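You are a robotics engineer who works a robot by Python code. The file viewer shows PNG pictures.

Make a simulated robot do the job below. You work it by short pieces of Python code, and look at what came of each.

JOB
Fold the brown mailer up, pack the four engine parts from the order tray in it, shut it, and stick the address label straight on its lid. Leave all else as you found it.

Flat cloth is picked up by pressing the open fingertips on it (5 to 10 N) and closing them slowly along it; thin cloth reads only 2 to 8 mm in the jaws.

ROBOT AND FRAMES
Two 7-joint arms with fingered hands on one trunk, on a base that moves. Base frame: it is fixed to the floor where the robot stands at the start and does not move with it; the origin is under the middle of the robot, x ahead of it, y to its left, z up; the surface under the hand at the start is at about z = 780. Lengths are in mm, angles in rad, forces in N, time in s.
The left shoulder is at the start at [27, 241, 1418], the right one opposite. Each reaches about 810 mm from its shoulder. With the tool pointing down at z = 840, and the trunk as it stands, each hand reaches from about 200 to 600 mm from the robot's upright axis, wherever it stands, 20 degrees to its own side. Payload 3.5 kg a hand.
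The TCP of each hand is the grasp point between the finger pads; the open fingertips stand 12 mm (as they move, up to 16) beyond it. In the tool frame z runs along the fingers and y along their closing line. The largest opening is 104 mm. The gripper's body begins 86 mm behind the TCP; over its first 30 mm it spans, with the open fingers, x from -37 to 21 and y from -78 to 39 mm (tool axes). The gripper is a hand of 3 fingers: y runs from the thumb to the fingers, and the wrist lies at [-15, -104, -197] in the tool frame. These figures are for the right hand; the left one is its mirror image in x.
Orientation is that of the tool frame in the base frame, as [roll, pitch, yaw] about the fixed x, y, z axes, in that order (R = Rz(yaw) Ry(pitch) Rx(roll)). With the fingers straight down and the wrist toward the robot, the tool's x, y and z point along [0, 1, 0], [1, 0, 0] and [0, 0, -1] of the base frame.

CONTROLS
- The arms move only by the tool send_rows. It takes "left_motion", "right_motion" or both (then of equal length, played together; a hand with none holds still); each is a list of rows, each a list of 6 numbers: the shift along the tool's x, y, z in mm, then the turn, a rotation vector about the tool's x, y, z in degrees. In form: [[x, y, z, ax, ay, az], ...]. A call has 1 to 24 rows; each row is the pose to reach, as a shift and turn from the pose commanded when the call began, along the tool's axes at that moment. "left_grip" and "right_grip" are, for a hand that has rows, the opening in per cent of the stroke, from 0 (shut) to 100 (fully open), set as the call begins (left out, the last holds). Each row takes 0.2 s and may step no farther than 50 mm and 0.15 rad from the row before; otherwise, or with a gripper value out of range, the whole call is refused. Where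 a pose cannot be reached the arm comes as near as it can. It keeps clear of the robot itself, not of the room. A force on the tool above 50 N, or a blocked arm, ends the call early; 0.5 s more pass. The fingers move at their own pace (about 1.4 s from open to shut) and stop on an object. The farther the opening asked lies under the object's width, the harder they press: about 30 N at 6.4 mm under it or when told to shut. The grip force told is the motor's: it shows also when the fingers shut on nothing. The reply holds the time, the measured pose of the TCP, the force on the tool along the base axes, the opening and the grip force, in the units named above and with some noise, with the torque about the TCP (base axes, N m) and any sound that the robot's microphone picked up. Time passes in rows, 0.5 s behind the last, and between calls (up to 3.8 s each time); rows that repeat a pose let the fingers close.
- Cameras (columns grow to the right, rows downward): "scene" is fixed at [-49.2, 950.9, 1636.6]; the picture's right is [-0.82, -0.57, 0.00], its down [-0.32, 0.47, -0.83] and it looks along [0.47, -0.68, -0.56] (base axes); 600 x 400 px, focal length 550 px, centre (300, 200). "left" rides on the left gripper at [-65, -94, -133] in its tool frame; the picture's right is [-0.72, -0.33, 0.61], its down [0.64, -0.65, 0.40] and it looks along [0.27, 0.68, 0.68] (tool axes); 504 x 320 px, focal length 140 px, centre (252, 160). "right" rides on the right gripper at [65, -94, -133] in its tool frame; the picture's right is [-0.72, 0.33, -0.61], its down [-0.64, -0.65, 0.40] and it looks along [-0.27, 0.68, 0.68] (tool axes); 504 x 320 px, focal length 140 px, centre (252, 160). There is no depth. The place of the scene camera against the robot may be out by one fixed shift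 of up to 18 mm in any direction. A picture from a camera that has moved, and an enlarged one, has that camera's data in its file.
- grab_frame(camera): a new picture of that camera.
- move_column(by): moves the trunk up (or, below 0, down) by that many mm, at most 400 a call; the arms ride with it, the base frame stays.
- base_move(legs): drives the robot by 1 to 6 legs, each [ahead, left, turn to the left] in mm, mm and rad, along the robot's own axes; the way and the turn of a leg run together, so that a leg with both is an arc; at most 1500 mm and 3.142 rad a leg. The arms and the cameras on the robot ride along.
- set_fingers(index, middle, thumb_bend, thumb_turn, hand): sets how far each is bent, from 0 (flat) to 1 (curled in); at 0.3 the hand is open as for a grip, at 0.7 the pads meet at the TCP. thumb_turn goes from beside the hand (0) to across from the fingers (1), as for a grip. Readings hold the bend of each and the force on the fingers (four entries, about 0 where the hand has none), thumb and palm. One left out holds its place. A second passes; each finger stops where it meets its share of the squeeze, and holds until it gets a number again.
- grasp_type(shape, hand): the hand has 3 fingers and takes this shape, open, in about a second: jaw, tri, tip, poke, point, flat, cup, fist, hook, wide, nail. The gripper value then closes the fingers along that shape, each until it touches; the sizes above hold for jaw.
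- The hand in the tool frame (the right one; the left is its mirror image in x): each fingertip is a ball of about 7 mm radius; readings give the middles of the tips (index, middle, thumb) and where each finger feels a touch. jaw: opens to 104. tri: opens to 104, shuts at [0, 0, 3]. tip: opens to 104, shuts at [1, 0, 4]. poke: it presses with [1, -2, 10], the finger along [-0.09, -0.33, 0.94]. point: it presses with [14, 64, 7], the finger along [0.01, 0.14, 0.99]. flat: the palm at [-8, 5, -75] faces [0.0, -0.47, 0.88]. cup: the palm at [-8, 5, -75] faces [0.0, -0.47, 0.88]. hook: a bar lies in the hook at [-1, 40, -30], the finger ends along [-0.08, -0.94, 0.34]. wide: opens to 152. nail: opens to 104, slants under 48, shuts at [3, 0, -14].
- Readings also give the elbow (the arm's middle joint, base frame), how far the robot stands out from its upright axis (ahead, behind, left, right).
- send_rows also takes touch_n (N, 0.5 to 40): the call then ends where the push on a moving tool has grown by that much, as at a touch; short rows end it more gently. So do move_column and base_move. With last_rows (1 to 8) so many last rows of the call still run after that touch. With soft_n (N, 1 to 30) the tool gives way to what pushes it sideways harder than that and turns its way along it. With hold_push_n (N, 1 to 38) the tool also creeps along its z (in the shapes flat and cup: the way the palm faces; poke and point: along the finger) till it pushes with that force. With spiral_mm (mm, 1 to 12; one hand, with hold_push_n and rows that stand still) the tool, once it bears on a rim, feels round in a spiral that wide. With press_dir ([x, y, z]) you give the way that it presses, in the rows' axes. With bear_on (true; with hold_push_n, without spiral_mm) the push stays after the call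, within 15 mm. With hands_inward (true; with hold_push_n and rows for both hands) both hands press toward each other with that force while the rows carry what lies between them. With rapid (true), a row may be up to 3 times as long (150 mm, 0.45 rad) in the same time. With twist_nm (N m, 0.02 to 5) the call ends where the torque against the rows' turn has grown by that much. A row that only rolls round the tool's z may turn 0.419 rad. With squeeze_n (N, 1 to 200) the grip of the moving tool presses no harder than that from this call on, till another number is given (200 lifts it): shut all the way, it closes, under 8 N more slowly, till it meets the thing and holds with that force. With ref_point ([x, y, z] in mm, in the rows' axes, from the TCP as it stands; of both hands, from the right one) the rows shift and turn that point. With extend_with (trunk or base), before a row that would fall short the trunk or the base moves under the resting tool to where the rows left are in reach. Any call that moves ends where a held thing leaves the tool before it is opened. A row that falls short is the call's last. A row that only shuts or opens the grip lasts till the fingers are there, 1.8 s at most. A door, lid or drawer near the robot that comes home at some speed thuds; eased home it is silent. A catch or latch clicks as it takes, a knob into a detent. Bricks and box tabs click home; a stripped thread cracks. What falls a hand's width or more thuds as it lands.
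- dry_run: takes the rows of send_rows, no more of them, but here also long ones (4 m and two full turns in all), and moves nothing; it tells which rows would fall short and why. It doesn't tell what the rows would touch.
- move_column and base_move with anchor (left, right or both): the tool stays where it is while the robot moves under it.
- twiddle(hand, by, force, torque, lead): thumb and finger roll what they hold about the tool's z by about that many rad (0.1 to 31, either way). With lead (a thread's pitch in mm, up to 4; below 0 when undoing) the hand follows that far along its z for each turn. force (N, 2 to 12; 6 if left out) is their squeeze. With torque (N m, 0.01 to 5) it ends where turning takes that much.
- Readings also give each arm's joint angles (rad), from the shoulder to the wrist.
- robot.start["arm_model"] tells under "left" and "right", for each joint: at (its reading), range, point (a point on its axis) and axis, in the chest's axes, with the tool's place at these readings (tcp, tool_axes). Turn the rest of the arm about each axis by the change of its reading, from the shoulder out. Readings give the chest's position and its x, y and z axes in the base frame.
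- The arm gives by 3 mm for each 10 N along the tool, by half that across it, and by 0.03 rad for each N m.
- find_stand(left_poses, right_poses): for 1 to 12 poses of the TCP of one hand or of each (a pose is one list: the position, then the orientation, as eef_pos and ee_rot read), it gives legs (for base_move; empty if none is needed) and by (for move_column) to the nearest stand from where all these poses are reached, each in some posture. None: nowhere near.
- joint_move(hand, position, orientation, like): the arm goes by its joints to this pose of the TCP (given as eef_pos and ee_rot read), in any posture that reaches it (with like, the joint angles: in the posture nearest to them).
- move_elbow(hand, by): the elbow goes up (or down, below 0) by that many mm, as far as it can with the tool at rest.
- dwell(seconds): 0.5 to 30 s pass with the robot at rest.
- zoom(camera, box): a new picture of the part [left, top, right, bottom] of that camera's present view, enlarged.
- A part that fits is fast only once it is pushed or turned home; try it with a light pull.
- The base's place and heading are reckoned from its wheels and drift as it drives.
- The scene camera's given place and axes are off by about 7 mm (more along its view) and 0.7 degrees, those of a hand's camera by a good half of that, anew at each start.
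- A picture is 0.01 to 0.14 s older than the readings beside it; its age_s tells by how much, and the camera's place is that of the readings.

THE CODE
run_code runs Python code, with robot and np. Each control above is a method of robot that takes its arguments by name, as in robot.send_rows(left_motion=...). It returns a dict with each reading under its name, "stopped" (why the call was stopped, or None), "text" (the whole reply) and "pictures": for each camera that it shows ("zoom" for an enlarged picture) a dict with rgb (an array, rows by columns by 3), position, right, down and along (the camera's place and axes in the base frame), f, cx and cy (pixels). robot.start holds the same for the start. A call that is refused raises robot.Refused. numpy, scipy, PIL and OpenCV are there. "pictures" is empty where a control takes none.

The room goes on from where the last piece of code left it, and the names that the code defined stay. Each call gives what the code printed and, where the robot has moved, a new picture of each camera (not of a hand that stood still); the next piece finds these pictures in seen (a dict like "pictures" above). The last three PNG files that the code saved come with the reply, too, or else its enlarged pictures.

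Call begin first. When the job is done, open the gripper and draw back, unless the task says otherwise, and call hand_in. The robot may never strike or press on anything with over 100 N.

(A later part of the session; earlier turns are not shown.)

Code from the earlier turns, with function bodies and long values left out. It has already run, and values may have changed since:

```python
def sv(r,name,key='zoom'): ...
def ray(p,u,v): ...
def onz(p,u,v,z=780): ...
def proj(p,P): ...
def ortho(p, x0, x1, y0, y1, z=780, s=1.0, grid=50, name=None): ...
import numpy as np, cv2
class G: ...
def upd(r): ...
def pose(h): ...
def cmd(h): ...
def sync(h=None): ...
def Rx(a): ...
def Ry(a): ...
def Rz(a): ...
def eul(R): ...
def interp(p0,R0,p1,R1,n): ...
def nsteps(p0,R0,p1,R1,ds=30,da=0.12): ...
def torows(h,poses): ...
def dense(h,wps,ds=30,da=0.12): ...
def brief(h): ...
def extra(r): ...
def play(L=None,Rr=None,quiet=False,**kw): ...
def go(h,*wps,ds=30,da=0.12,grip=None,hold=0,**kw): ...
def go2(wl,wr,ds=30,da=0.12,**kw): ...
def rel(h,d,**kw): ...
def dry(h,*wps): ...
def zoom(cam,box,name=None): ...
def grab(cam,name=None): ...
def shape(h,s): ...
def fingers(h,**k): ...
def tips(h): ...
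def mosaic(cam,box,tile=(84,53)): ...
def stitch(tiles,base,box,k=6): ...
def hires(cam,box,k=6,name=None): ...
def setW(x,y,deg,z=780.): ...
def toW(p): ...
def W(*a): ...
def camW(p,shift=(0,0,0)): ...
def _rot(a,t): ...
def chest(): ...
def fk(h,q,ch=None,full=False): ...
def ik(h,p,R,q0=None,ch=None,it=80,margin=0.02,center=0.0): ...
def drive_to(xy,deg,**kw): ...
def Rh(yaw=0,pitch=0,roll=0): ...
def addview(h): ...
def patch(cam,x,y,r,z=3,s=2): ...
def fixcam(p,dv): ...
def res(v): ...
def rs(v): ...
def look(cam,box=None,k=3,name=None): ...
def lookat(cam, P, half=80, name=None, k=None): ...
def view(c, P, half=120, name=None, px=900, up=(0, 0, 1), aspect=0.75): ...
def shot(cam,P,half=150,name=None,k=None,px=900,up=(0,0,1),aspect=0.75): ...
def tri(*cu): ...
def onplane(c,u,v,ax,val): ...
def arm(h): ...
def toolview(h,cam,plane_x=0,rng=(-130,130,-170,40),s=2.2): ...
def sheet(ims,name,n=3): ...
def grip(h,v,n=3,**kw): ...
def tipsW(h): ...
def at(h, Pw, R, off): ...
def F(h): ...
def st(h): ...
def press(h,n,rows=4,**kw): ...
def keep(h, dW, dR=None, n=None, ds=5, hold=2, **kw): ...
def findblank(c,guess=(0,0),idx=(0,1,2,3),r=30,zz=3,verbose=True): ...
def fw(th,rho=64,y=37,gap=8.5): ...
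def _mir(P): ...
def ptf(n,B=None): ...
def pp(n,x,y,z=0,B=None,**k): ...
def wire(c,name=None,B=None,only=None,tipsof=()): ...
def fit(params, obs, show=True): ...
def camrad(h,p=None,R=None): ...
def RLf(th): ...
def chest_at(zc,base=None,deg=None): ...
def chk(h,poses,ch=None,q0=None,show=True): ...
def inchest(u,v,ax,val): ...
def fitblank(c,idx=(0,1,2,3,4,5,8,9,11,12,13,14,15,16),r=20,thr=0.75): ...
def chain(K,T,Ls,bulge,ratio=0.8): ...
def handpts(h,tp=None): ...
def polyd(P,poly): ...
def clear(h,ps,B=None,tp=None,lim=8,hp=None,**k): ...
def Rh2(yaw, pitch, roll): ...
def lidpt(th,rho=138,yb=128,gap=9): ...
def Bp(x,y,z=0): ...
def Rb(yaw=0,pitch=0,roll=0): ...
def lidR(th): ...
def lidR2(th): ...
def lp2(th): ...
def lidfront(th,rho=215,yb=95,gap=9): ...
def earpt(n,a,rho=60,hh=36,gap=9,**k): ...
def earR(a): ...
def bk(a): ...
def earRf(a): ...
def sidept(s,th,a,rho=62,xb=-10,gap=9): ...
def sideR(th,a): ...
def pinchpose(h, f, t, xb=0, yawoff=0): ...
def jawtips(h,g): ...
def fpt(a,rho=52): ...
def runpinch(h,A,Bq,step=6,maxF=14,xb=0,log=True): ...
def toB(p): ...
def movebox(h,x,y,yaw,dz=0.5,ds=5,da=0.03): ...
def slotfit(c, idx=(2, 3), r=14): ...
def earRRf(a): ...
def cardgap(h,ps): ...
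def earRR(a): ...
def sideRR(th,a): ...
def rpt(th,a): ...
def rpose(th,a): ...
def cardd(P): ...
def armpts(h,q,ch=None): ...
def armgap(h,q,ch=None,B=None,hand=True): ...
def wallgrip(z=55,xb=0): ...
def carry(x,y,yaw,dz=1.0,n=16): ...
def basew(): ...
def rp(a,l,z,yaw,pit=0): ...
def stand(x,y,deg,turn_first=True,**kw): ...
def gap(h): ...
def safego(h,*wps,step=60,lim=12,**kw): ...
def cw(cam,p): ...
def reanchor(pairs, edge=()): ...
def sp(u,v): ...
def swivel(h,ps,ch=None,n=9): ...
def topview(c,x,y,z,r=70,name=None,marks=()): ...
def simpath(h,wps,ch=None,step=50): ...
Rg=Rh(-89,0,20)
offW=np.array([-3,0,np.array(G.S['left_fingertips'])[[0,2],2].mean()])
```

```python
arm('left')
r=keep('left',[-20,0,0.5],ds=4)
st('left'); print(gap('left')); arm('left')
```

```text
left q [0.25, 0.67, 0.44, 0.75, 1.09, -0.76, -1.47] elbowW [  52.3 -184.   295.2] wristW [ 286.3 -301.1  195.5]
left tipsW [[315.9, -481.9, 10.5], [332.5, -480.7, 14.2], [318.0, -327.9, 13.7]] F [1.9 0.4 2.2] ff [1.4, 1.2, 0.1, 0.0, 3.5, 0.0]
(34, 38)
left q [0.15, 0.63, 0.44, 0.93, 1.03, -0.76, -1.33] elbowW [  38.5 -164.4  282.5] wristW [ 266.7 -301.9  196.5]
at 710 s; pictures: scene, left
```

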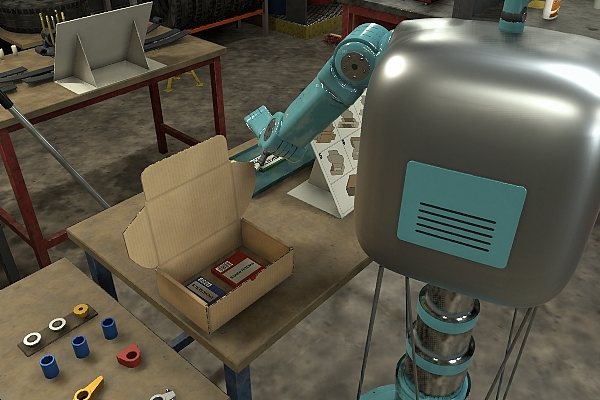

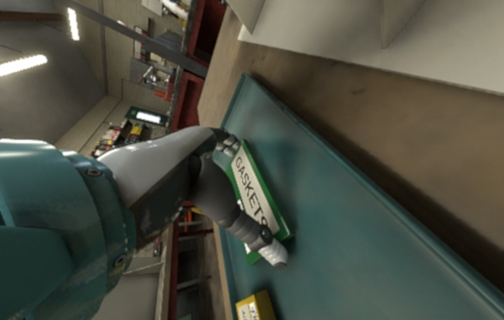

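```python
import inspect
h='left'
q0=np.array(G.S[h+'_joint angles'])
G.hp[h]=handpts(h,jawtips(h,90))
for (x,y) in [(334,-407),(310,-407),(310,-370),(310,-330),(334,-390)]:
  for yaw,pit,rol in [(0,0,0),(-10,0,0),(-20,0,0),(-30,0,0),(0,0,15),(0,0,-15),(0,10,0)]:
    q=q0.copy()
    p1,R1=W(x,y,14),Rh(yaw,pit,rol)
    for ps in dense(h,[(p1+[0,0,40],R1),(p1,R1)],50,0.2):
        q,e,a=ik(h,*ps,q)
    print((x,y),(yaw,pit,rol),'e',round(e),round(a,2),armgap(h,q),'elb',toW(fk(h,q,None,True)[2][3]).round(),q.round(1))
print([ (j['range']) for j in robot.start['arm_model']['left']['joints']] if 'joints' in robot.start['arm_model']['left'] else robot.start['arm_model']['left'])
```

```text
(334, -407) (0, 0, 0) e 0 0.0 (-49, 137) elb [ -17. -270.  265.] [ 0.5  0.3  0.8  1.  -0.5 -0.9  0.6]
(334, -407) (-10, 0, 0) e 0 0.0 (-46, 116) elb [ -12. -249.  260.] [ 0.4  0.3  0.8  1.  -0.2 -0.9  0.4]
(334, -407) (-20, 0, 0) e 0 0.0 (-30, 95) elb [  -3. -228.  260.] [ 0.3  0.4  0.7  1.  -0.  -0.9  0.2]
(334, -407) (-30, 0, 0) e 0 0.0 (-11, 75) elb [  10. -209.  264.] [ 0.3  0.5  0.7  1.   0.2 -0.8  0. ]
(334, -407) (0, 0, 15) e 0 0.0 (-47, 161) elb [   6. -297.  292.] [ 0.6  0.4  0.7  0.7 -0.7 -1.   0.7]
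(334, -407) (0, 0, -15) e 0 0.0 (-34, 110) elb [ -29. -246.  250.] [ 0.4  0.3  1.   1.1 -0.1 -0.8  0.4]
(334, -407) (0, 10, 0) e 0 0.0 (-47, 165) elb [ -57. -294.  256.] [ 0.5  0.1  1.   1.1 -0.7 -0.7  0.5]
(310, -407) (0, 0, 0) e 0 0.0 (-47, 144) elb [ -42. -268.  251.] [ 0.4  0.2  0.8  1.1 -0.5 -1.   0.6]
(310, -407) (-10, 0, 0) e 0 0.0 (-42, 122) elb [ -36. -245.  247.] [ 0.4  0.3  0.8  1.2 -0.3 -0.9  0.4]
(310, -407) (-20, 0, 0) e 0 0.0 (-33, 99) elb [ -26. -222.  246.] [ 0.3  0.3  0.7  1.2 -0.1 -0.9  0.2]
(310, -407) (-30, 0, 0) e 0 0.0 (-15, 77) elb [ -12. -201.  250.] [ 0.2  0.4  0.7  1.2  0.2 -0.9  0. ]
(310, -407) (0, 0, 15) e 0 0.0 (-43, 164) elb [ -21. -292.  272.] [ 0.5  0.3  0.7  0.9 -0.7 -1.1  0.7]
(310, -407) (0, 0, -15) e 0 0.0 (-40, 118) elb [ -55. -246.  239.] [ 0.4  0.2  1.   1.2 -0.1 -0.8  0.4]
(310, -407) (0, 10, 0) e 0 0.0 (-47, 174) elb [ -83. -294.  248.] [ 0.5  0.   1.   1.2 -0.7 -0.7  0.5]
(310, -370) (0, 0, 0) e 0 0.0 (-47, 121) elb [ -50. -245.  241.] [ 0.4  0.2  0.9  1.2 -0.4 -1.   0.5]
(310, -370) (-10, 0, 0) e 0 0.0 (-28, 98) elb [ -43. -220.  238.] [ 0.3  0.2  0.8  1.3 -0.2 -1.   0.3]
(310, -370) (-20, 0, 0) e 0 0.0 (-7, 75) elb [ -32. -196.  240.] [ 0.2  0.3  0.8  1.3  0.  -0.9  0.2]
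(310, -370) (-30, 0, 0) e 0 0.0 (13, 53) elb [ -18. -174.  245.] [ 0.1  0.4  0.7  1.2  0.2 -0.9 -0. ]
(310, -370) (0, 0, 15) e 0 0.0 (-44, 144) elb [ -33. -269.  255.] [ 0.4  0.2  0.8  1.1 -0.7 -1.1  0.6]
(310, -370) (0, 0, -15) e 0 0.0 (-9, 90) elb [ -60. -222.  232.] [ 0.3  0.2  1.   1.3 -0.  -0.9  0.4]
(310, -370) (0, 10, 0) e 0 0.0 (-47, 149) elb [ -91. -273.  237.] [ 0.4  0.   1.1  1.3 -0.6 -0.7  0.4]
(310, -330) (0, 0, 0) e 0 0.0 (-15, 94) elb [ -57. -220.  233.] [ 0.3  0.2  0.9  1.3 -0.3 -1.   0.4]
(310, -330) (-10, 0, 0) e 0 0.0 (5, 71) elb [ -50. -194.  232.] [ 0.2  0.2  0.9  1.3 -0.1 -1.   0.3]
(310, -330) (-20, 0, 0) e 0 0.0 (25, 48) elb [ -38. -168.  236.] [ 0.1  0.3  0.8  1.3  0.1 -0.9  0.1]
(310, -330) (-30, 0, 0) e 0 0.0 (45, 27) elb [ -24. -145.  244.] [ 0.   0.4  0.8  1.3  0.3 -0.9 -0.1]
(310, -330) (0, 0, 15) e 0 0.0 (-45, 122) elb [ -43. -243.  243.] [ 0.3  0.2  0.8  1.2 -0.6 -1.1  0.5]
(310, -330) (0, 0, -15) e 0 0.0 (25, 59) elb [ -64. -195.  227.] [ 0.2  0.2  1.   1.4  0.1 -0.9  0.3]
(310, -330) (0, 10, 0) e 0 0.0 (-31, 118) elb [ -97. -250.  229.] [ 0.3  0.   1.1  1.4 -0.5 -0.7  0.3]
(334, -390) (0, 0, 0) e 0 0.0 (-48, 127) elb [ -21. -259.  258.] [ 0.4  0.3  0.9  1.  -0.4 -0.9  0.5]
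(334, -390) (-10, 0, 0) e 0 0.0 (-38, 105) elb [ -16. -237.  255.] [ 0.4  0.3  0.8  1.1 -0.2 -0.9  0.3]
(334, -390) (-20, 0, 0) e 0 0.0 (-17, 84) elb [  -6. -215.  256.] [ 0.3  0.4  0.7  1.1  0.  -0.9  0.2]
(334, -390) (-30, 0, 0) e 0 0.0 (2, 64) elb [   7. -196.  261.] [ 0.2  0.5  0.7  1.1  0.2 -0.8 -0. ]
(334, -390) (0, 0, 15) e 0 0.0 (-47, 150) elb [  -1. -285.  281.] [ 0.6  0.3  0.7  0.8 -0.7 -1.   0.7]
(334, -390) (0, 0, -15) e 0 0.0 (-20, 98) elb [ -32. -236.  246.] [ 0.3  0.3  1.   1.1 -0.1 -0.8  0.4]
(334, -390) (0, 10, 0) e 0 0.0 (-47, 155) elb [ -61. -285.  251.] [ 0.5  0.1  1.1  1.1 -0.7 -0.7  0.5]
{'at': [0.22358, -0.06248, -0.93044, 1.97571, -0.39183, -1.73433, 0.80442], 'range': [[-1.15192, 2.96706], [-0.40143, 2.56563], [-2.56563, 2.56563], [0.03491, 2.51327], [-2.86234, 2.86234], [-2.00713, 2.00713], [-3.00197, 3.00197]], 'point': [[20.0, 173.5, 0.0], [20.0, 240.5, 0.0], [40.0, 234.9, -88.1], [103.2, 198.7, -288.3], [154.5, 124.6, -262.9], [237.5, -10.0, -158.8], [271.4, -9.9, -202.1]], 'axis': [[0.0, -1.0, 0.0], [0.9751, 0.0, 0.2218], [-0.2214, 0.0625, 0.9732], [-0.7902, -0.5963, -0.1415], [-0.4381, 0.711, -0.55], [-0.5666, -0.6934, -0.445], [-0.6172, -0.0007, 0.7868]], 'slides': [False, False, False, False, False, False, False], 'tcp': [345.7, -24.9, -354.0], 'tool_axes': [[-0.0003, 1.0, 0.0006], [0.9998, 0.0003, 0.0194], [0.0194, 0.0006, -0.9998]]}
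at 710 s; pictures: none, as the robot has not moved
```

```python
h='left'
print(offW)
wps=[at(h,[292,-406,12],Rg,offW),at(h,[292,-370,12],Rh(-94,0,20),offW),at(h,[292,-325,12],Rh(-104,0,20),offW)]
simpath(h,wps,step=30)
```

```text
[ -3.    0.  -11.4]
[ 299. -406.    2.] e 0 0.0 (33, 28) elb [  23. -149.  272.] [ 0.1  0.6  0.4  1.1  1.  -0.8 -1.2] {'idx3-table': 2.0, 'th3-table': 4.5, 'mid3-table': 5.7}
[ 299. -388.    2.] e 0 0.0 (49, 18) elb [  24. -135.  274.] [ 0.   0.6  0.5  1.1  1.1 -0.8 -1.3] {'idx3-table': 2.0, 'th3-table': 4.5, 'mid3-table': 5.7}
[ 299. -370.    2.] e 0 0.0 (65, 9) elb [  25. -123.  277.] [-0.   0.6  0.5  1.1  1.2 -0.8 -1.4] {'idx3-table': 2.0, 'th3-table': 4.5, 'mid3-table': 5.7}
[ 299. -349.    2.] e 0 0.0 (86, 1) elb [  29. -111.  282.] [-0.1  0.6  0.5  1.   1.3 -0.9 -1.6] {'idx3-table': 2.0, 'th3-table': 4.5, 'mid3-table': 5.7}
[ 299. -327.    2.] e 0 0.0 (85, -1) elb [  33. -103.  288.] [-0.1  0.7  0.6  1.   1.4 -0.9 -1.8] {'idx3-table': 2.0, 'th3-table': 4.5, 'mid3-table': 5.7}
at 710 s; pictures: none, as the robot has not moved
```

```python
for ps in [cmd(h)]+wps:
    print(toW(ps[0]).round()); 
    for o in swivel(h,ps,n=9): print('   ',o)
```

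```text
[ 323. -405.    3.]
    ([100.0, -145.0, 355.0], (51, 56))
    ([89.0, -142.0, 338.0], (50, 48))
    ([75.0, -143.0, 320.0], (47, 47))
    ([56.0, -152.0, 299.0], (42, 37))
    ([39.0, -167.0, 283.0], (34, 39))
    ([26.0, -185.0, 273.0], (26, 49))
    ([15.0, -206.0, 267.0], (15, 63))
    ([8.0, -226.0, 266.0], (4, 77))
    ([3.0, -251.0, 270.0], (-10, 95))
[ 299. -406.    2.]
    ([109.0, -135.0, 372.0], (45, 55))
    ([94.0, -125.0, 350.0], (46, 37))
    ([72.0, -122.0, 320.0], (45, 31))
    ([47.0, -130.0, 293.0], (40, 26))
    ([23.0, -149.0, 272.0], (33, 28))
    ([5.0, -172.0, 258.0], (24, 43))
    ([-9.0, -196.0, 251.0], (13, 61))
    ([-19.0, -224.0, 250.0], (0, 79))
    ([-25.0, -253.0, 254.0], (-14, 99))
[ 299. -370.    2.]
    ([101.0, -105.0, 367.0], (76, 31))
    ([87.0, -99.0, 348.0], (76, 19))
    ([68.0, -98.0, 324.0], (75, 16))
    ([46.0, -106.0, 298.0], (72, 14))
    ([24.0, -124.0, 276.0], (65, 9))
    ([8.0, -146.0, 261.0], (57, 17))
    ([-5.0, -170.0, 252.0], (47, 31))
    ([-14.0, -197.0, 249.0], (34, 48))
    ([-19.0, -227.0, 251.0], (20, 67))
[ 299. -327.    2.]
    ([91.0, -83.0, 362.0], (85, 10))
    ([78.0, -80.0, 345.0], (85, 2))
    ([63.0, -82.0, 326.0], (85, 1))
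    ([47.0, -89.0, 305.0], (85, 8))
    ([33.0, -103.0, 288.0], (85, -2))
    ([21.0, -120.0, 274.0], (85, -6))
    ([11.0, -140.0, 264.0], (85, -1))
    ([4.0, -163.0, 258.0], (79, 9))
    ([0.0, -190.0, 256.0], (64, 25))
at 710 s; pictures: none, as the robot has not moved
```

```python
z0=toW(cmd(h)[0]+cmd(h)[1]@offW)[2]; print(z0, toW(cmd(h)[0]+cmd(h)[1]@offW))
r=go(h,at(h,[305,-388,z0],Rh(-92,0,20),offW),ds=4,da=0.03,quiet=True); st(h); print(gap(h)); arm(h)
r=robot.move_elbow(hand='left',by=-20); upd(r); st(h); print(gap(h)); arm(h)
a=shot('left',(320,-390,15),half=170,name='a.png')
```

```text
12.780153623415002 [ 316.5 -404.9   12.8]
left tipsW [[301.2, -464.4, 12.0], [317.9, -464.1, 15.6], [311.5, -310.8, 15.6]] F [ 1.1 -0.8  2. ] ff [1.4, 1.4, 0.0, 0.0, 2.4, 0.0]
(50, 24)
left q [0.06, 0.63, 0.47, 1.0, 1.09, -0.8, -1.38] elbowW [  33.6 -144.5  280. ] wristW [ 262.3 -283.3  197.7]
left tipsW [[300.7, -464.5, 12.2], [317.4, -464.2, 15.7], [311.1, -310.8, 15.3]] F [0.6 1.2 2.7] ff [1.4, 1.4, 0.1, 0.0, 3.2, 0.1]
(36, 38)
left q [0.17, 0.5, 0.73, 1.0, 0.87, -0.95, -1.51] elbowW [  11.7 -174.9  261.9] wristW [ 261.4 -283.1  196.2]
at 712 s; pictures: scene, left, a.png
```

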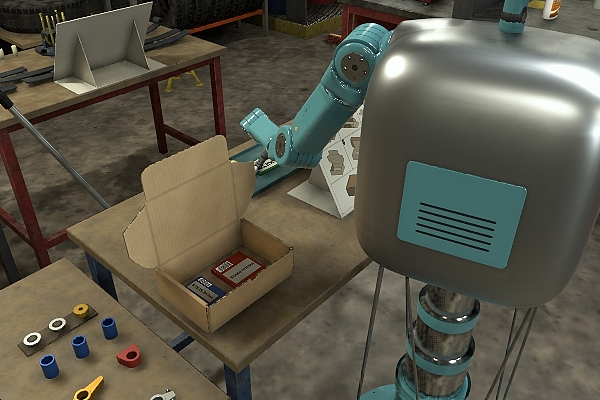

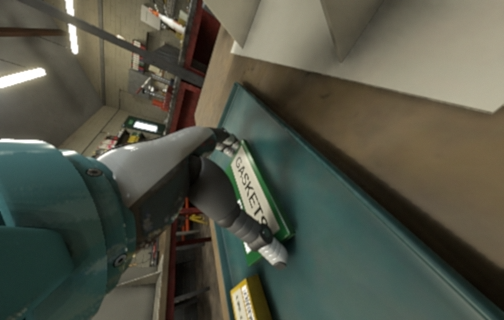

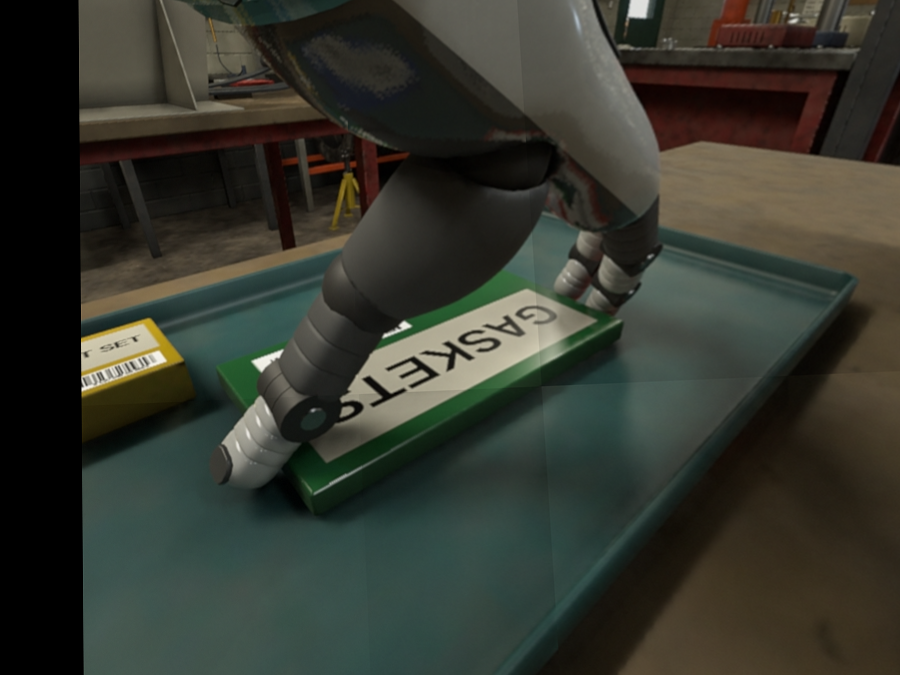

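```python
r=go(h,at(h,[288,-372,z0],Rh(-96,0,20),offW),ds=4,da=0.03,quiet=True); st(h); print(gap(h)); arm(h)
if gap(h)[1]<35:
    r=robot.move_elbow(hand='left',by=-10); upd(r); st(h); print(gap(h)); arm(h)
simpath(h,[at(h,[283,-340,z0],Rh(-103,0,20),offW)],step=20)
a=shot('left',(310,-370,15),half=170,name='a.png')
```

```text
left tipsW [[279.4, -447.6, 11.1], [296.1, -448.4, 14.6], [300.7, -296.0, 14.8]] F [ 0.4 -1.1  2.4] ff [1.5, 1.5, 0.0, 0.0, 2.8, 0.0]
(50, 25)
left q [0.1, 0.47, 0.77, 1.09, 0.91, -1.01, -1.57] elbowW [  -0.1 -158.8  254.7] wristW [ 252.1 -265.1  196.2]
left tipsW [[277.9, -448.3, 11.3], [294.6, -449.1, 14.9], [299.7, -295.9, 15.5]] F [ 1.4 -0.9  3.1] ff [1.5, 1.5, 0.0, 0.1, 2.9, 0.1]
(40, 40)
left q [0.18, 0.39, 0.92, 1.1, 0.77, -1.1, -1.66] elbowW [ -10.8 -182.4  248.2] wristW [ 251.7 -264.2  195.7]
[ 292. -357.    3.] e 0 0.0 (56, 26) elb [  -7. -171.  250.] [ 0.1  0.4  0.9  1.1  0.8 -1.1 -1.7] {'idx3-table': 2.8, 'th3-table': 6.3, 'mid3-table': 6.5}
[ 290. -342.    3.] e 0 0.0 (70, 13) elb [  -4. -161.  252.] [ 0.1  0.4  1.   1.1  0.9 -1.2 -1.8] {'idx3-table': 2.8, 'th3-table': 6.3, 'mid3-table': 6.5}
at 715 s; pictures: scene, left, a.png
```

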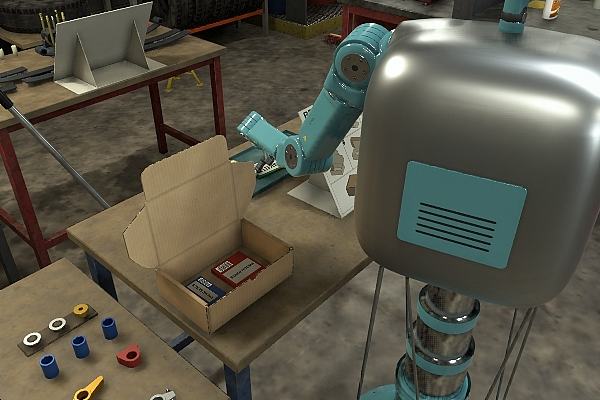

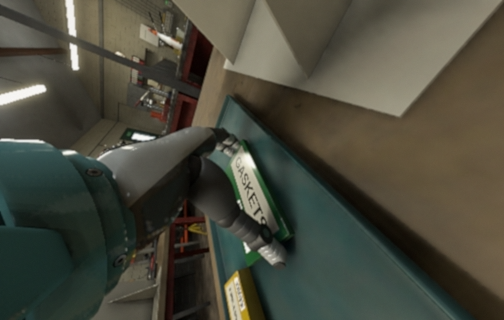

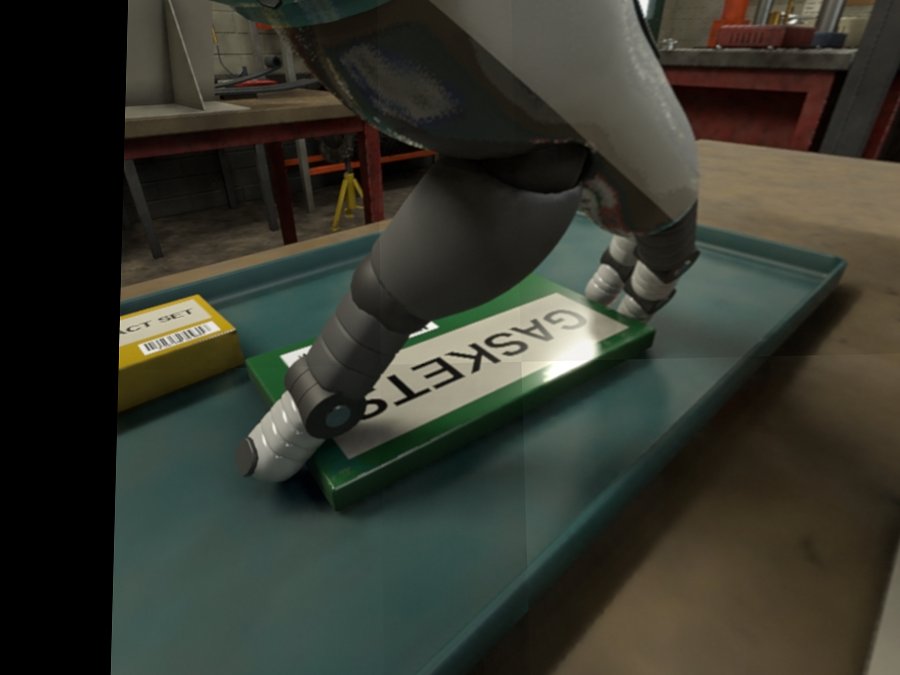

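```python
r=go(h,at(h,[284,-357,z0],Rh(-100,0,20),offW),ds=4,da=0.03,quiet=True); st(h); print(gap(h)); arm(h)
r=robot.move_elbow(hand='left',by=-3); upd(r); print(gap(h)); arm(h)
r=go(h,at(h,[283,-340,z0],Rh(-103,0,20),offW),ds=4,da=0.03,quiet=True); st(h); print(gap(h)); arm(h)
r=grip(h,98,n=3,quiet=True); st(h)
keep(h,[0,0,22]); st(h); print(gap(h)); arm(h)
a=shot('left',(300,-340,15),half=170,name='a.png')
```

```text
left tipsW [[269.1, -432.7, 10.8], [285.7, -434.7, 14.5], [300.2, -281.3, 13.8]] F [-0.5 -0.2  1.9] ff [1.7, 1.6, 0.0, 0.1, 2.5, 0.0]
(54, 27)
left q [0.14, 0.41, 0.93, 1.1, 0.83, -1.14, -1.73] elbowW [  -9.3 -170.9  248.8] wristW [ 254.4 -248.4  195.8]
(53, 27)
left q [0.14, 0.41, 0.93, 1.1, 0.83, -1.14, -1.73] elbowW [  -9.4 -171.   248.8] wristW [ 254.3 -248.5  195.8]
left tipsW [[263.4, -413.9, 11.6], [279.9, -416.8, 15.3], [303.9, -266.1, 15.1]] F [ 1.2 -0.9  2.7] ff [1.5, 1.4, 0.0, 0.0, 2.9, 0.0]
(70, 13)
left q [0.11, 0.43, 0.95, 1.09, 0.9, -1.18, -1.81] elbowW [  -6.  -159.2  251. ] wristW [ 259.2 -229.5  195.5]
left tipsW [[261.4, -417.6, 13.8], [277.2, -423.1, 19.3], [303.2, -261.2, 15.7]] F [-0.4 -0.6 -0.3] ff [0.0, 0.0, 0.0, 0.1, 0.0, 0.1]
left tipsW [[262.3, -417.9, 36.6], [278.1, -423.5, 42.2], [303.9, -261.5, 38.9]] F [ 0.6 -0.4 -0.3] ff [0.0, 0.0, 0.0, 0.1, 0.0, 0.1]
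(71, 13)
left q [0.09, 0.43, 0.95, 1.18, 0.89, -1.23, -1.74] elbowW [  -7.3 -153.6  250.4] wristW [ 260.3 -228.6  217. ]
at 721 s; pictures: scene, left, a.png
```

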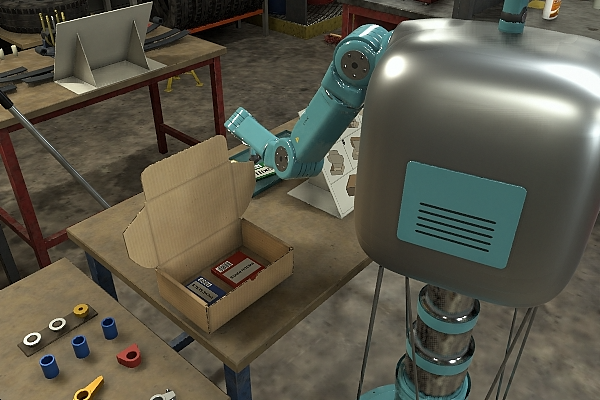

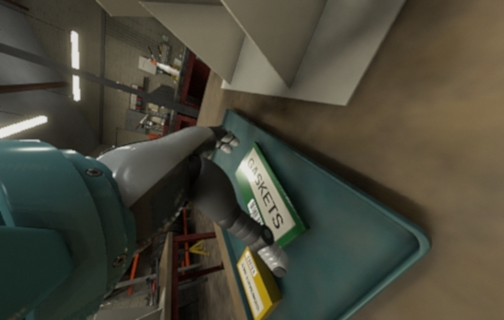

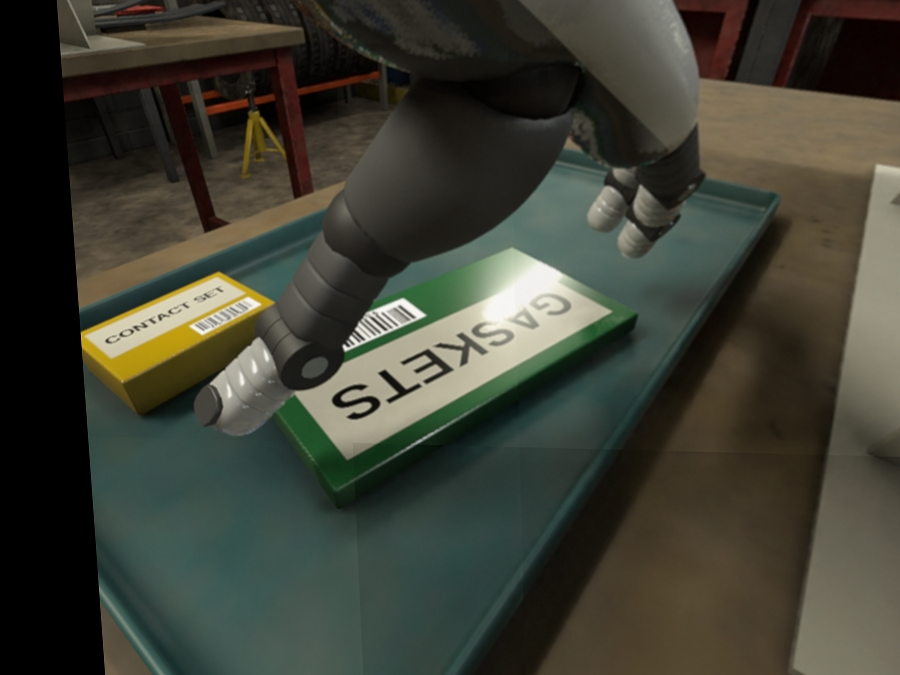

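```python
A=onplane(a,336,489,2,13.5);B=onplane(a,637,315,2,13.5);C=onplane(a,513,248,2,13.5)
print(A,B,C,np.linalg.norm(A-B),np.linalg.norm(B-C))
gc=(A+C)/2; d=A-B; gy=np.degrees(np.arctan2(d[1],d[0]))-90; print(gc,gy)
print('yellow',onplane(a,123,381,2,18.5),onplane(a,274,303,2,18.5),onplane(a,219,272,2,18.5))
Rq=Rh(gy,0,0)
simpath(h,[(W(295,-350,60),Rh(-75,0,10)),(W(gc[0],gc[1],60),Rh(-45,0,0)),(W(gc[0],gc[1],50),Rq),(W(gc[0],gc[1],16),Rq)],step=40)
```

```text
[ 283.4 -268.1   13.5] [ 250.7 -400.4   13.5] [ 322.1 -419.1   13.5] 136.2487292729974 73.74278829924685
[ 302.7 -343.6   13.5] -13.853925529216994
yellow [ 367.2 -251.3   18.5] [ 367.1 -310.7   18.5] [ 407.  -311.1   18.5]
[ 292. -345.   38.] e 0 0.0 (62, 22) elb [ -12. -159.  247.] [ 0.1  0.4  1.   1.2  0.8 -1.2 -1.5] {}
[ 293. -348.   49.] e 0 0.0 (52, 31) elb [ -17. -167.  245.] [ 0.1  0.4  1.   1.3  0.7 -1.2 -1.3] {}
[ 295. -350.   60.] e 0 0.0 (42, 42) elb [ -19. -177.  243.] [ 0.2  0.4  1.   1.4  0.6 -1.3 -1.1] {}
[ 298. -348.   60.] e 0 0.0 (37, 48) elb [ -25. -186.  241.] [ 0.2  0.3  1.   1.4  0.5 -1.2 -1. ] {}
[ 300. -346.   60.] e 0 0.0 (32, 55) elb [ -31. -197.  239.] [ 0.2  0.3  1.1  1.4  0.4 -1.2 -0.8] {}
[ 303. -344.   60.] e 0 0.0 (25, 63) elb [ -35. -209.  238.] [ 0.3  0.3  1.1  1.4  0.3 -1.2 -0.6] {}
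[ 303. -344.   57.] e 0 0.0 (11, 78) elb [ -50. -224.  235.] [ 0.3  0.2  1.1  1.5  0.2 -1.2 -0.5] {}
[ 303. -344.   53.] e 0 0.0 (-7, 96) elb [ -62. -242.  234.] [ 0.3  0.2  1.1  1.5 -0.  -1.1 -0.3] {}
[ 303. -344.   50.] e 0 0.0 (-26, 115) elb [ -72. -263.  237.] [ 0.4  0.1  1.2  1.5 -0.2 -1.1 -0.1] {}
[ 303. -344.   16.] e 0 0.0 (-21, 109) elb [ -70. -258.  236.] [ 0.4  0.1  1.2  1.4 -0.2 -0.9 -0.1] {}
at 721 s; pictures: none, as the robot has not moved
```

```python
ok=safego(h,(W(295,-350,60),Rh(-75,0,10)),(W(gc[0],gc[1],60),Rh(-50,0,0)),step=40)
shape(h,'jaw')
print(gap(h)); arm(h)
for o in swivel(h,(W(gc[0],gc[1],16),Rq),n=9): print('   ',o)
for o in swivel(h,cmd(h),n=9): print(' now ',o)
```

```text
gap (30, 60) left q [0.27, 0.3, 1.11, 1.38, 0.38, -1.24, -0.75] elbowW [ -29.2 -207.9  241.5] wristW [ 246.6 -253.7  256.1]
left jaw [[-6.4, 59.7, 2.5], [10.4, 61.0, 4.6], [0.5, -59.9, 1.0]] [0.31, 0.29, 0.34, 0.99] 
(30, 59)
left q [0.27, 0.3, 1.11, 1.37, 0.38, -1.24, -0.75] elbowW [ -29.1 -207.8  241.4] wristW [ 246.7 -253.7  255.7]
    ([-19.0, -139.0, 246.0], (14, 38))
    ([-42.0, -173.0, 234.0], (4, 62))
    ([-57.0, -206.0, 230.0], (-5, 82))
    ([-66.0, -238.0, 232.0], (-14, 100))
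    ([-71.0, -267.0, 239.0], (-24, 114))
    ([-72.0, -293.0, 250.0], (-32, 125))
    ([-70.0, -319.0, 264.0], (-38, 135))
    ([-63.0, -344.0, 283.0], (-37, 143))
    ([-52.0, -365.0, 305.0], (-37, 148))
 now  ([33.0, -79.0, 296.0], (54, 18))
 now  ([10.0, -108.0, 269.0], (54, 16))
 now  ([-7.0, -138.0, 253.0], (55, 23))
 now  ([-19.0, -173.0, 244.0], (44, 39))
 now  ([-27.0, -207.0, 242.0], (31, 59))
 now  ([-31.0, -240.0, 247.0], (18, 76))
 now  ([-30.0, -274.0, 258.0], (3, 95))
 now  ([-26.0, -304.0, 275.0], (-10, 110))
 now  ([-15.0, -334.0, 300.0], (-22, 124))
at 726 s; pictures: scene, left
```

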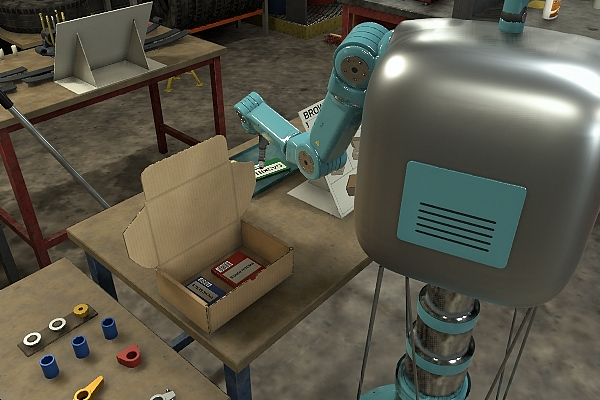

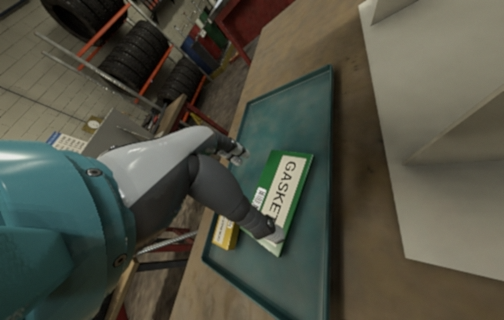

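```python
Rq=Rh(-19,0,-3); gp=gc+np.array([1.5,6,0])
q0=np.array(G.S[h+'_joint angles'])
for d in (-0.45,-0.6,-0.75):
    q=q0.copy(); q[2]+=d; q[4]-=d*0.8; q,e,a_=ik(h,*cmd(h),q)
    print(d,q.round(2),toW(fk(h,q,None,True)[2][3]).round(),armgap(h,q))
    qq=q.copy()
    for ps in dense(h,[(W(gp[0],gp[1],50),Rq),(W(gp[0],gp[1],16),Rq)],40,0.2):
        qq,e,a_=ik(h,*ps,qq); print('    ',toW(fk(h,qq,None,True)[2][3]).round(),armgap(h,qq))
print(G.S['left_eef_pos'] if 'left_eef_pos' in G.S else [k for k in G.S.keys()])
```

```text
-0.45 [ 0.1  0.4  0.9  1.4  0.6 -1.1 -0.5] [ -13. -153.  248.] (51, 29)
     [ -27. -163.  240.] (40, 38)
     [ -40. -177.  234.] (27, 51)
     [ -52. -194.  230.] (12, 66)
     [ -52. -195.  230.] (17, 64)
-0.6 [ 0.   0.5  0.8  1.4  0.6 -1.1 -0.5] [  -7. -138.  253.] (55, 23)
     [ -21. -147.  244.] (44, 30)
     [ -34. -160.  237.] (31, 43)
     [ -46. -178.  232.] (17, 58)
     [ -47. -180.  232.] (21, 55)
-0.75 [-0.   0.5  0.8  1.4  0.7 -1.1 -0.4] [   1. -123.  259.] (55, 18)
     [ -14. -131.  250.] (48, 23)
     [ -27. -144.  241.] (35, 34)
     [ -39. -161.  235.] (21, 49)
     [ -40. -165.  234.] (25, 47)
[836.4, -155.2, 838.6]
at 726 s; pictures: none, as the robot has not moved
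```

```python
q=q0.copy(); q[2]-=0.55; q[4]+=0.44; q,e,a_=ik(h,*pose(h),q)
r=robot.joint_move(hand='left',position=list(G.S['left_eef_pos']),orientation=list(G.S['left_ee_rot']),like=[float(v) for v in q]); upd(r); sync()
print(r['stopped']); arm(h); print(gap(h)); st(h)
```

```text
None
left q [0.03, 0.45, 0.85, 1.37, 0.6, -1.1, -0.48] elbowW [  -8.8 -140.6  251.3] wristW [ 247.1 -254.   256.5]
(52, 24)
left tipsW [[337.1, -392.7, 56.1], [350.6, -381.2, 54.4], [265.5, -296.6, 57.6]] F [-0.1 -0.5  0.4] ff [0.0, 0.1, 0.0, 0.0, 0.0, 0.0]
at 730 s; pictures: scene
```

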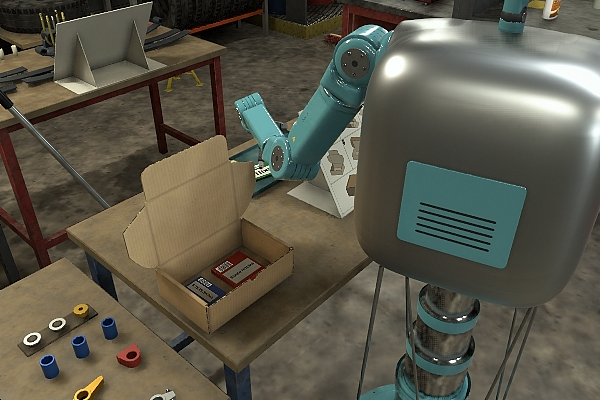

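```python
ok=safego(h,(W(gp[0],gp[1],38),Rq),step=40,grip=88)
st(h)
a=shot('left',(303,-340,15),half=150,name='a.png')
```

```text
gap (16, 60) left q [0.14, 0.26, 0.92, 1.44, 0.12, -1.04, 0.04] elbowW [ -49.2 -182.5  231. ] wristW [ 212.9 -280.8  235.7]
left tipsW [[350.6, -362.3, 35.4], [357.0, -346.4, 34.2], [252.4, -322.2, 36.5]] F [ 0.1  0.5 -0.3] ff [0.0, 0.0, 0.0, 0.0, 0.0, 0.0]
at 734 s; pictures: scene, left, a.png
```

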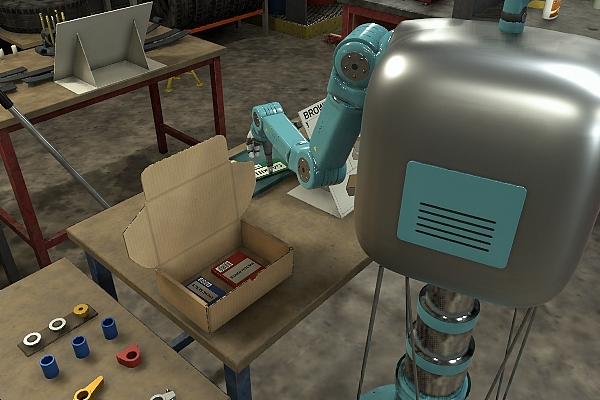

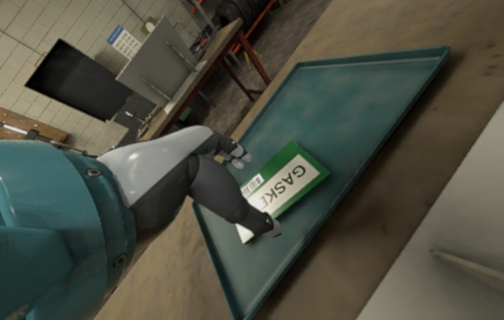

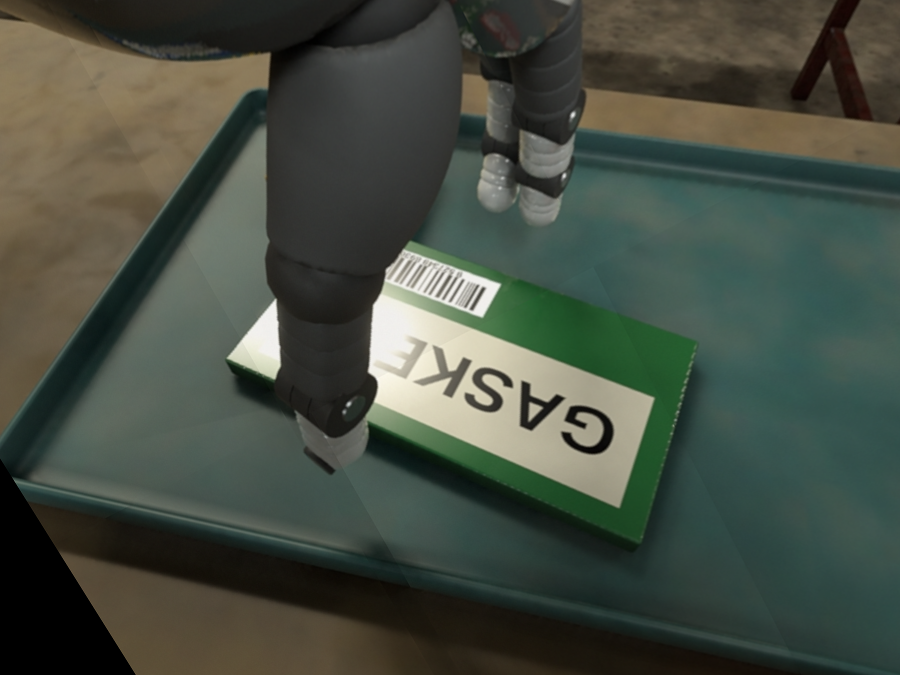

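```python
r=go(h,(W(gp[0],gp[1],10),Rq),ds=2,touch_n=1.5,quiet=True); print(r['stopped']); st(h); print(gap(h))
keep(h,[0,0,1.2])
r=grip(h,0,n=6,squeeze_n=10); st(h)
keep(h,[0,0,25],ds=4); st(h); brief(h); print(gap(h))
a=shot('left',(303,-340,30),half=150,name='a.png')
```

```text
stopped in row 14 (left hand): the force on the tool changed by as much as was asked; the commanded pose now lies on the row's line, as far along as the tool got
left tipsW [[351.0, -361.1, 12.9], [358.2, -345.3, 11.9], [252.9, -320.9, 13.7]] F [ 0.5 -0.7  0. ] ff [0.0, 0.5, 0.0, 0.0, 0.0, 0.0]
(20, 57)
  > left joints allow a turn about the tool's z of: [1.222, -1.745]
left: p=[ 837.8 -149.7  798.3] F=[-1.   0.4  2.2] T=[0.04, 0.08, 0.02] w=69.8 gf=9.9 ff=[5.8, 2.5, 0.0, 0.0, 8.6, 0.0] W=[ 305.1 -337.1   18.3]
left tipsW [[342.9, -357.1, 14.6], [348.7, -341.1, 13.8], [265.2, -323.6, 15.6]] F [-1.   0.3  2.2] ff [5.8, 2.5, 0.0, 0.0, 8.6, 0.0]
left tipsW [[340.5, -355.9, 41.0], [344.7, -339.2, 39.0], [270.0, -323.7, 40.7]] F [ 0.1  0.4 -0.7] ff [5.3, 2.8, 0.0, 0.0, 9.1, 0.1]
(16, 59)
at 742 s; pictures: scene, left, a.png
```

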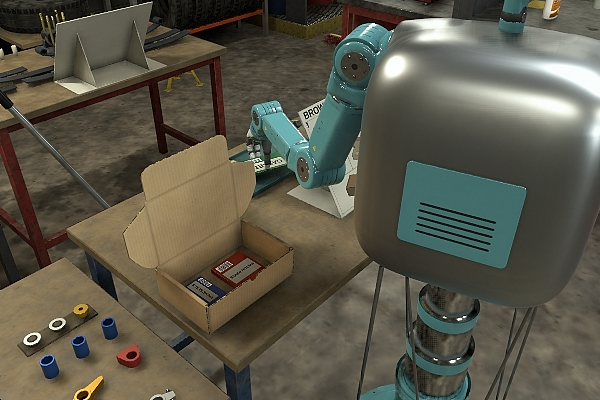

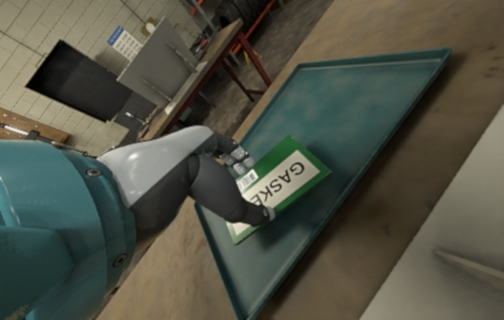

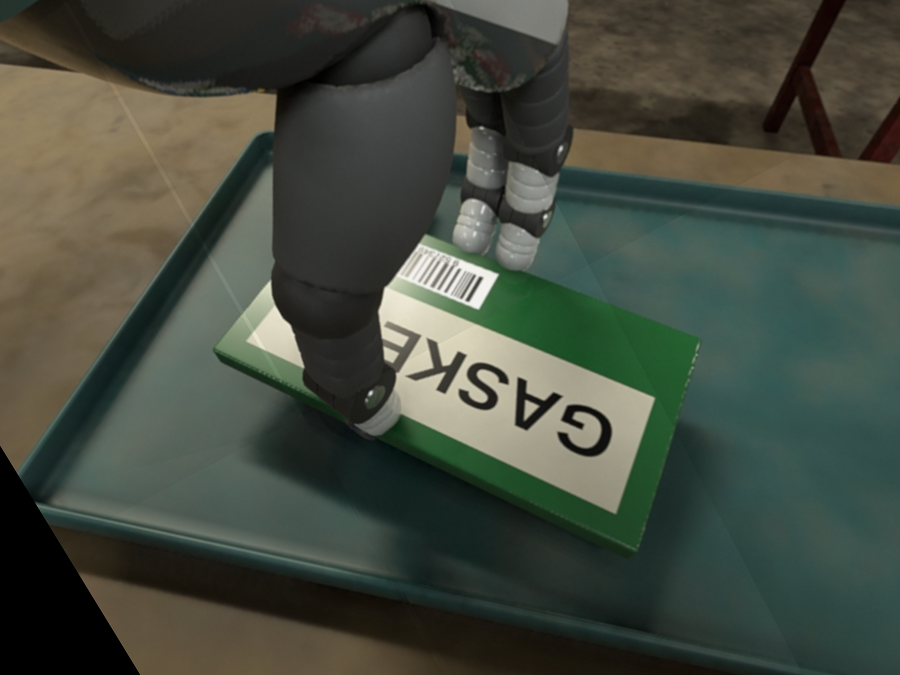

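```python
keep(h,[0,0,-24],ds=3); st(h)
grip(h,86,n=4,quiet=True); st(h)
r=go(h,(W(gp[0]+1,gp[1],8),Rq),ds=1,touch_n=2.5,quiet=True); print(r['stopped']); st(h)
a=shot('left',(303,-340,15),half=150,name='a.png')
```

```text
left tipsW [[340.0, -357.5, 19.5], [344.1, -340.7, 17.4], [269.5, -325.3, 19.5]] F [-0.2  0.2  6.5] ff [5.3, 2.6, 0.1, 0.0, 12.3, 0.0]
  !short left 3.7 0.005
left tipsW [[351.4, -363.1, 18.4], [356.7, -345.0, 17.5], [256.0, -322.3, 20.2]] F [-0.4  0.1  1.3] ff [0.0, 0.0, 0.0, 0.1, 1.5, 0.0]
stopped in row 2 (left hand): the force on the tool changed by as much as was asked; the commanded pose now lies on the row's line, as far along as the tool got
left tipsW [[351.4, -362.3, 18.6], [356.7, -344.1, 17.7], [255.5, -321.2, 20.1]] F [-0.1 -0.3  1.3] ff [0.0, 0.0, 0.0, 0.0, 0.6, 0.1]
at 748 s; pictures: scene, left, a.png
```

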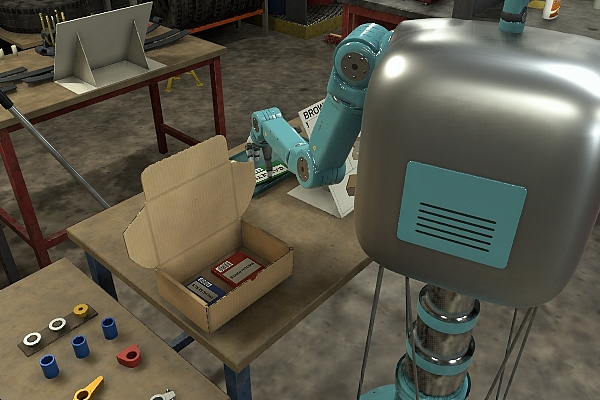

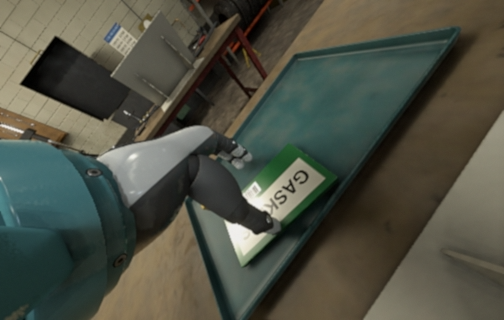

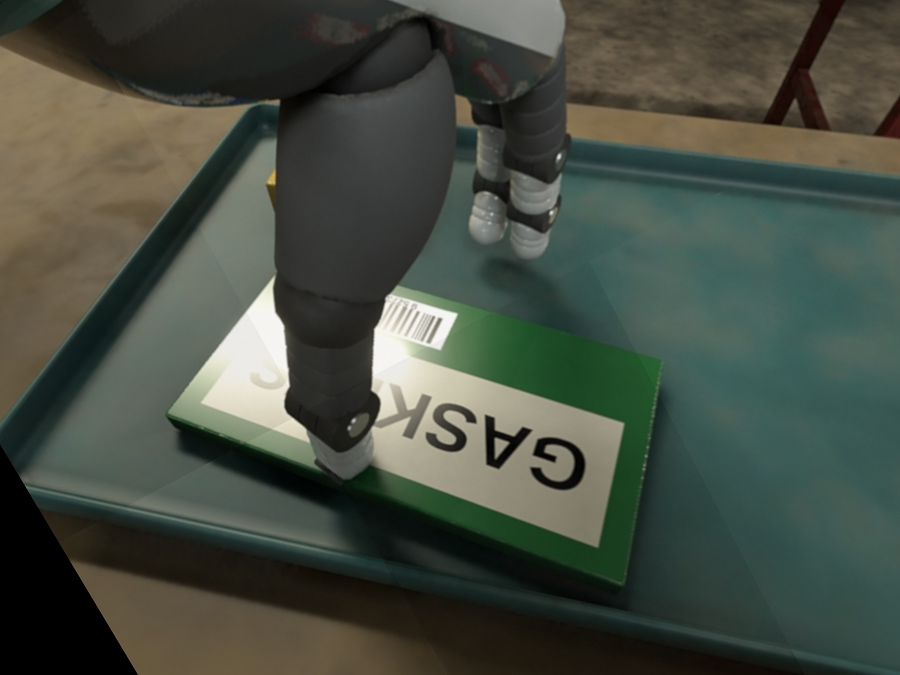

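```python
A=onplane(a,166,413,2,13.5);B=onplane(a,625,584,2,13.5);C=onplane(a,662,360,2,13.5)
print(A,B,C,(A+C)/2)
keep(h,[0,0,-0.8],hold=1); st(h)
keep(h,[18,-2,0],ds=3); st(h)
keep(h,[0,0,16]); grip(h,96,n=2,quiet=True); st(h)
a=shot('left',(303,-340,15),half=150,name='a.png')
```

```text
[ 258.4 -260.6   13.5] [ 236.3 -398.5   13.5] [ 308.9 -409.5   13.5] [ 283.6 -335.1   13.5]
left tipsW [[352.8, -362.0, 17.6], [358.1, -343.9, 16.7], [255.3, -320.6, 19.2]] F [ 0.8 -0.3  1.9] ff [0.0, 0.1, 0.0, 0.1, 2.0, 0.0]
left tipsW [[368.1, -364.0, 18.3], [373.5, -345.9, 17.4], [270.7, -322.6, 20.1]] F [-0.7  0.   2.5] ff [0.0, 0.0, 0.0, 0.0, 2.0, 0.0]
left tipsW [[373.5, -362.2, 35.0], [379.6, -346.4, 33.1], [267.5, -318.6, 36.3]] F [0.3 0.7 0.5] ff [0.0, 0.0, 0.0, 0.0, 0.0, 0.1]
at 757 s; pictures: scene, left, a.png
```

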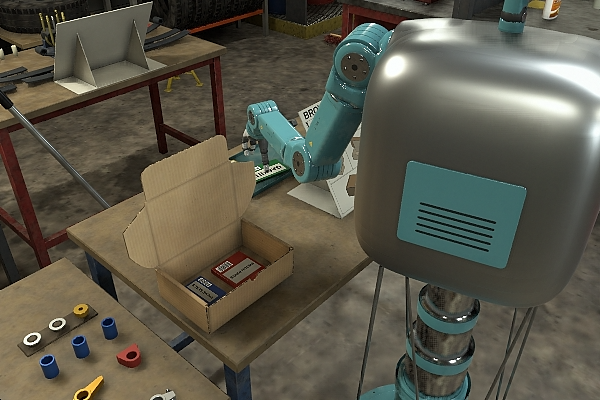

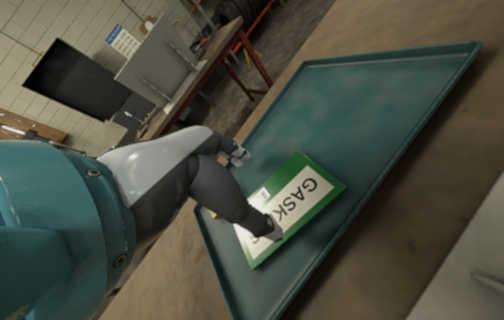

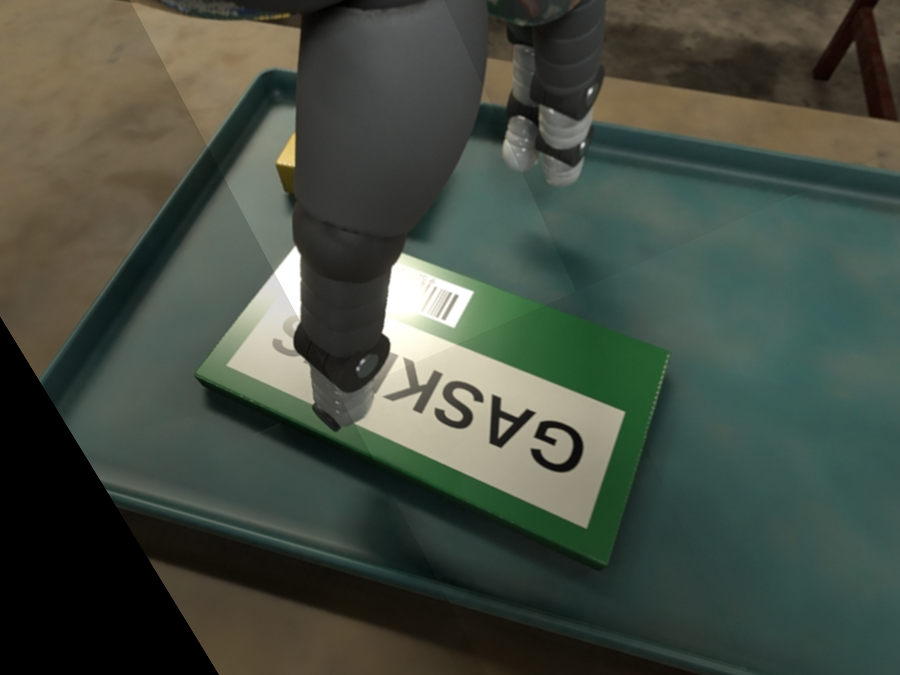

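```python
A=onplane(a,195,376,2,13.5);B=onplane(a,606,565,2,13.5);C=onplane(a,670,355,2,13.5)
gc=(A+C)/2; d=A-B; gy=np.degrees(np.arctan2(d[1],d[0]))-90; print(A,B,C,gc,gy)
gp=gc+np.array([0.5,3,0]); Rq=Rh(-17,0,0)
ok=safego(h,(W(gp[0],gp[1],36),Rq),step=40,grip=86)
r=go(h,(W(gp[0],gp[1],8),Rq),ds=1.5,touch_n=3,quiet=True); print(r['stopped']); st(h); print(gap(h))
a=shot('left',(303,-340,15),half=150,name='a.png')
```

```text
[ 268.9 -263.8   13.5] [ 245.  -398.9   13.5] [ 315.8 -411.8   13.5] [ 292.3 -337.8   13.5] -10.02896592617563
refuse at [ 292.8 -334.8   36. ] gap (6, 69) ik 0 0.0
stopped in row 24 (left hand): the force on the tool changed by as much as was asked; the commanded pose now lies on the row's line, as far along as the tool got
left tipsW [[354.2, -360.8, 12.4], [359.8, -344.8, 11.0], [246.8, -320.8, 12.3]] F [ 0.3 -0.6  1.5] ff [0.0, 1.0, 0.1, 0.0, 0.0, 0.0]
(9, 67)
at 763 s; pictures: scene, left, a.png
```

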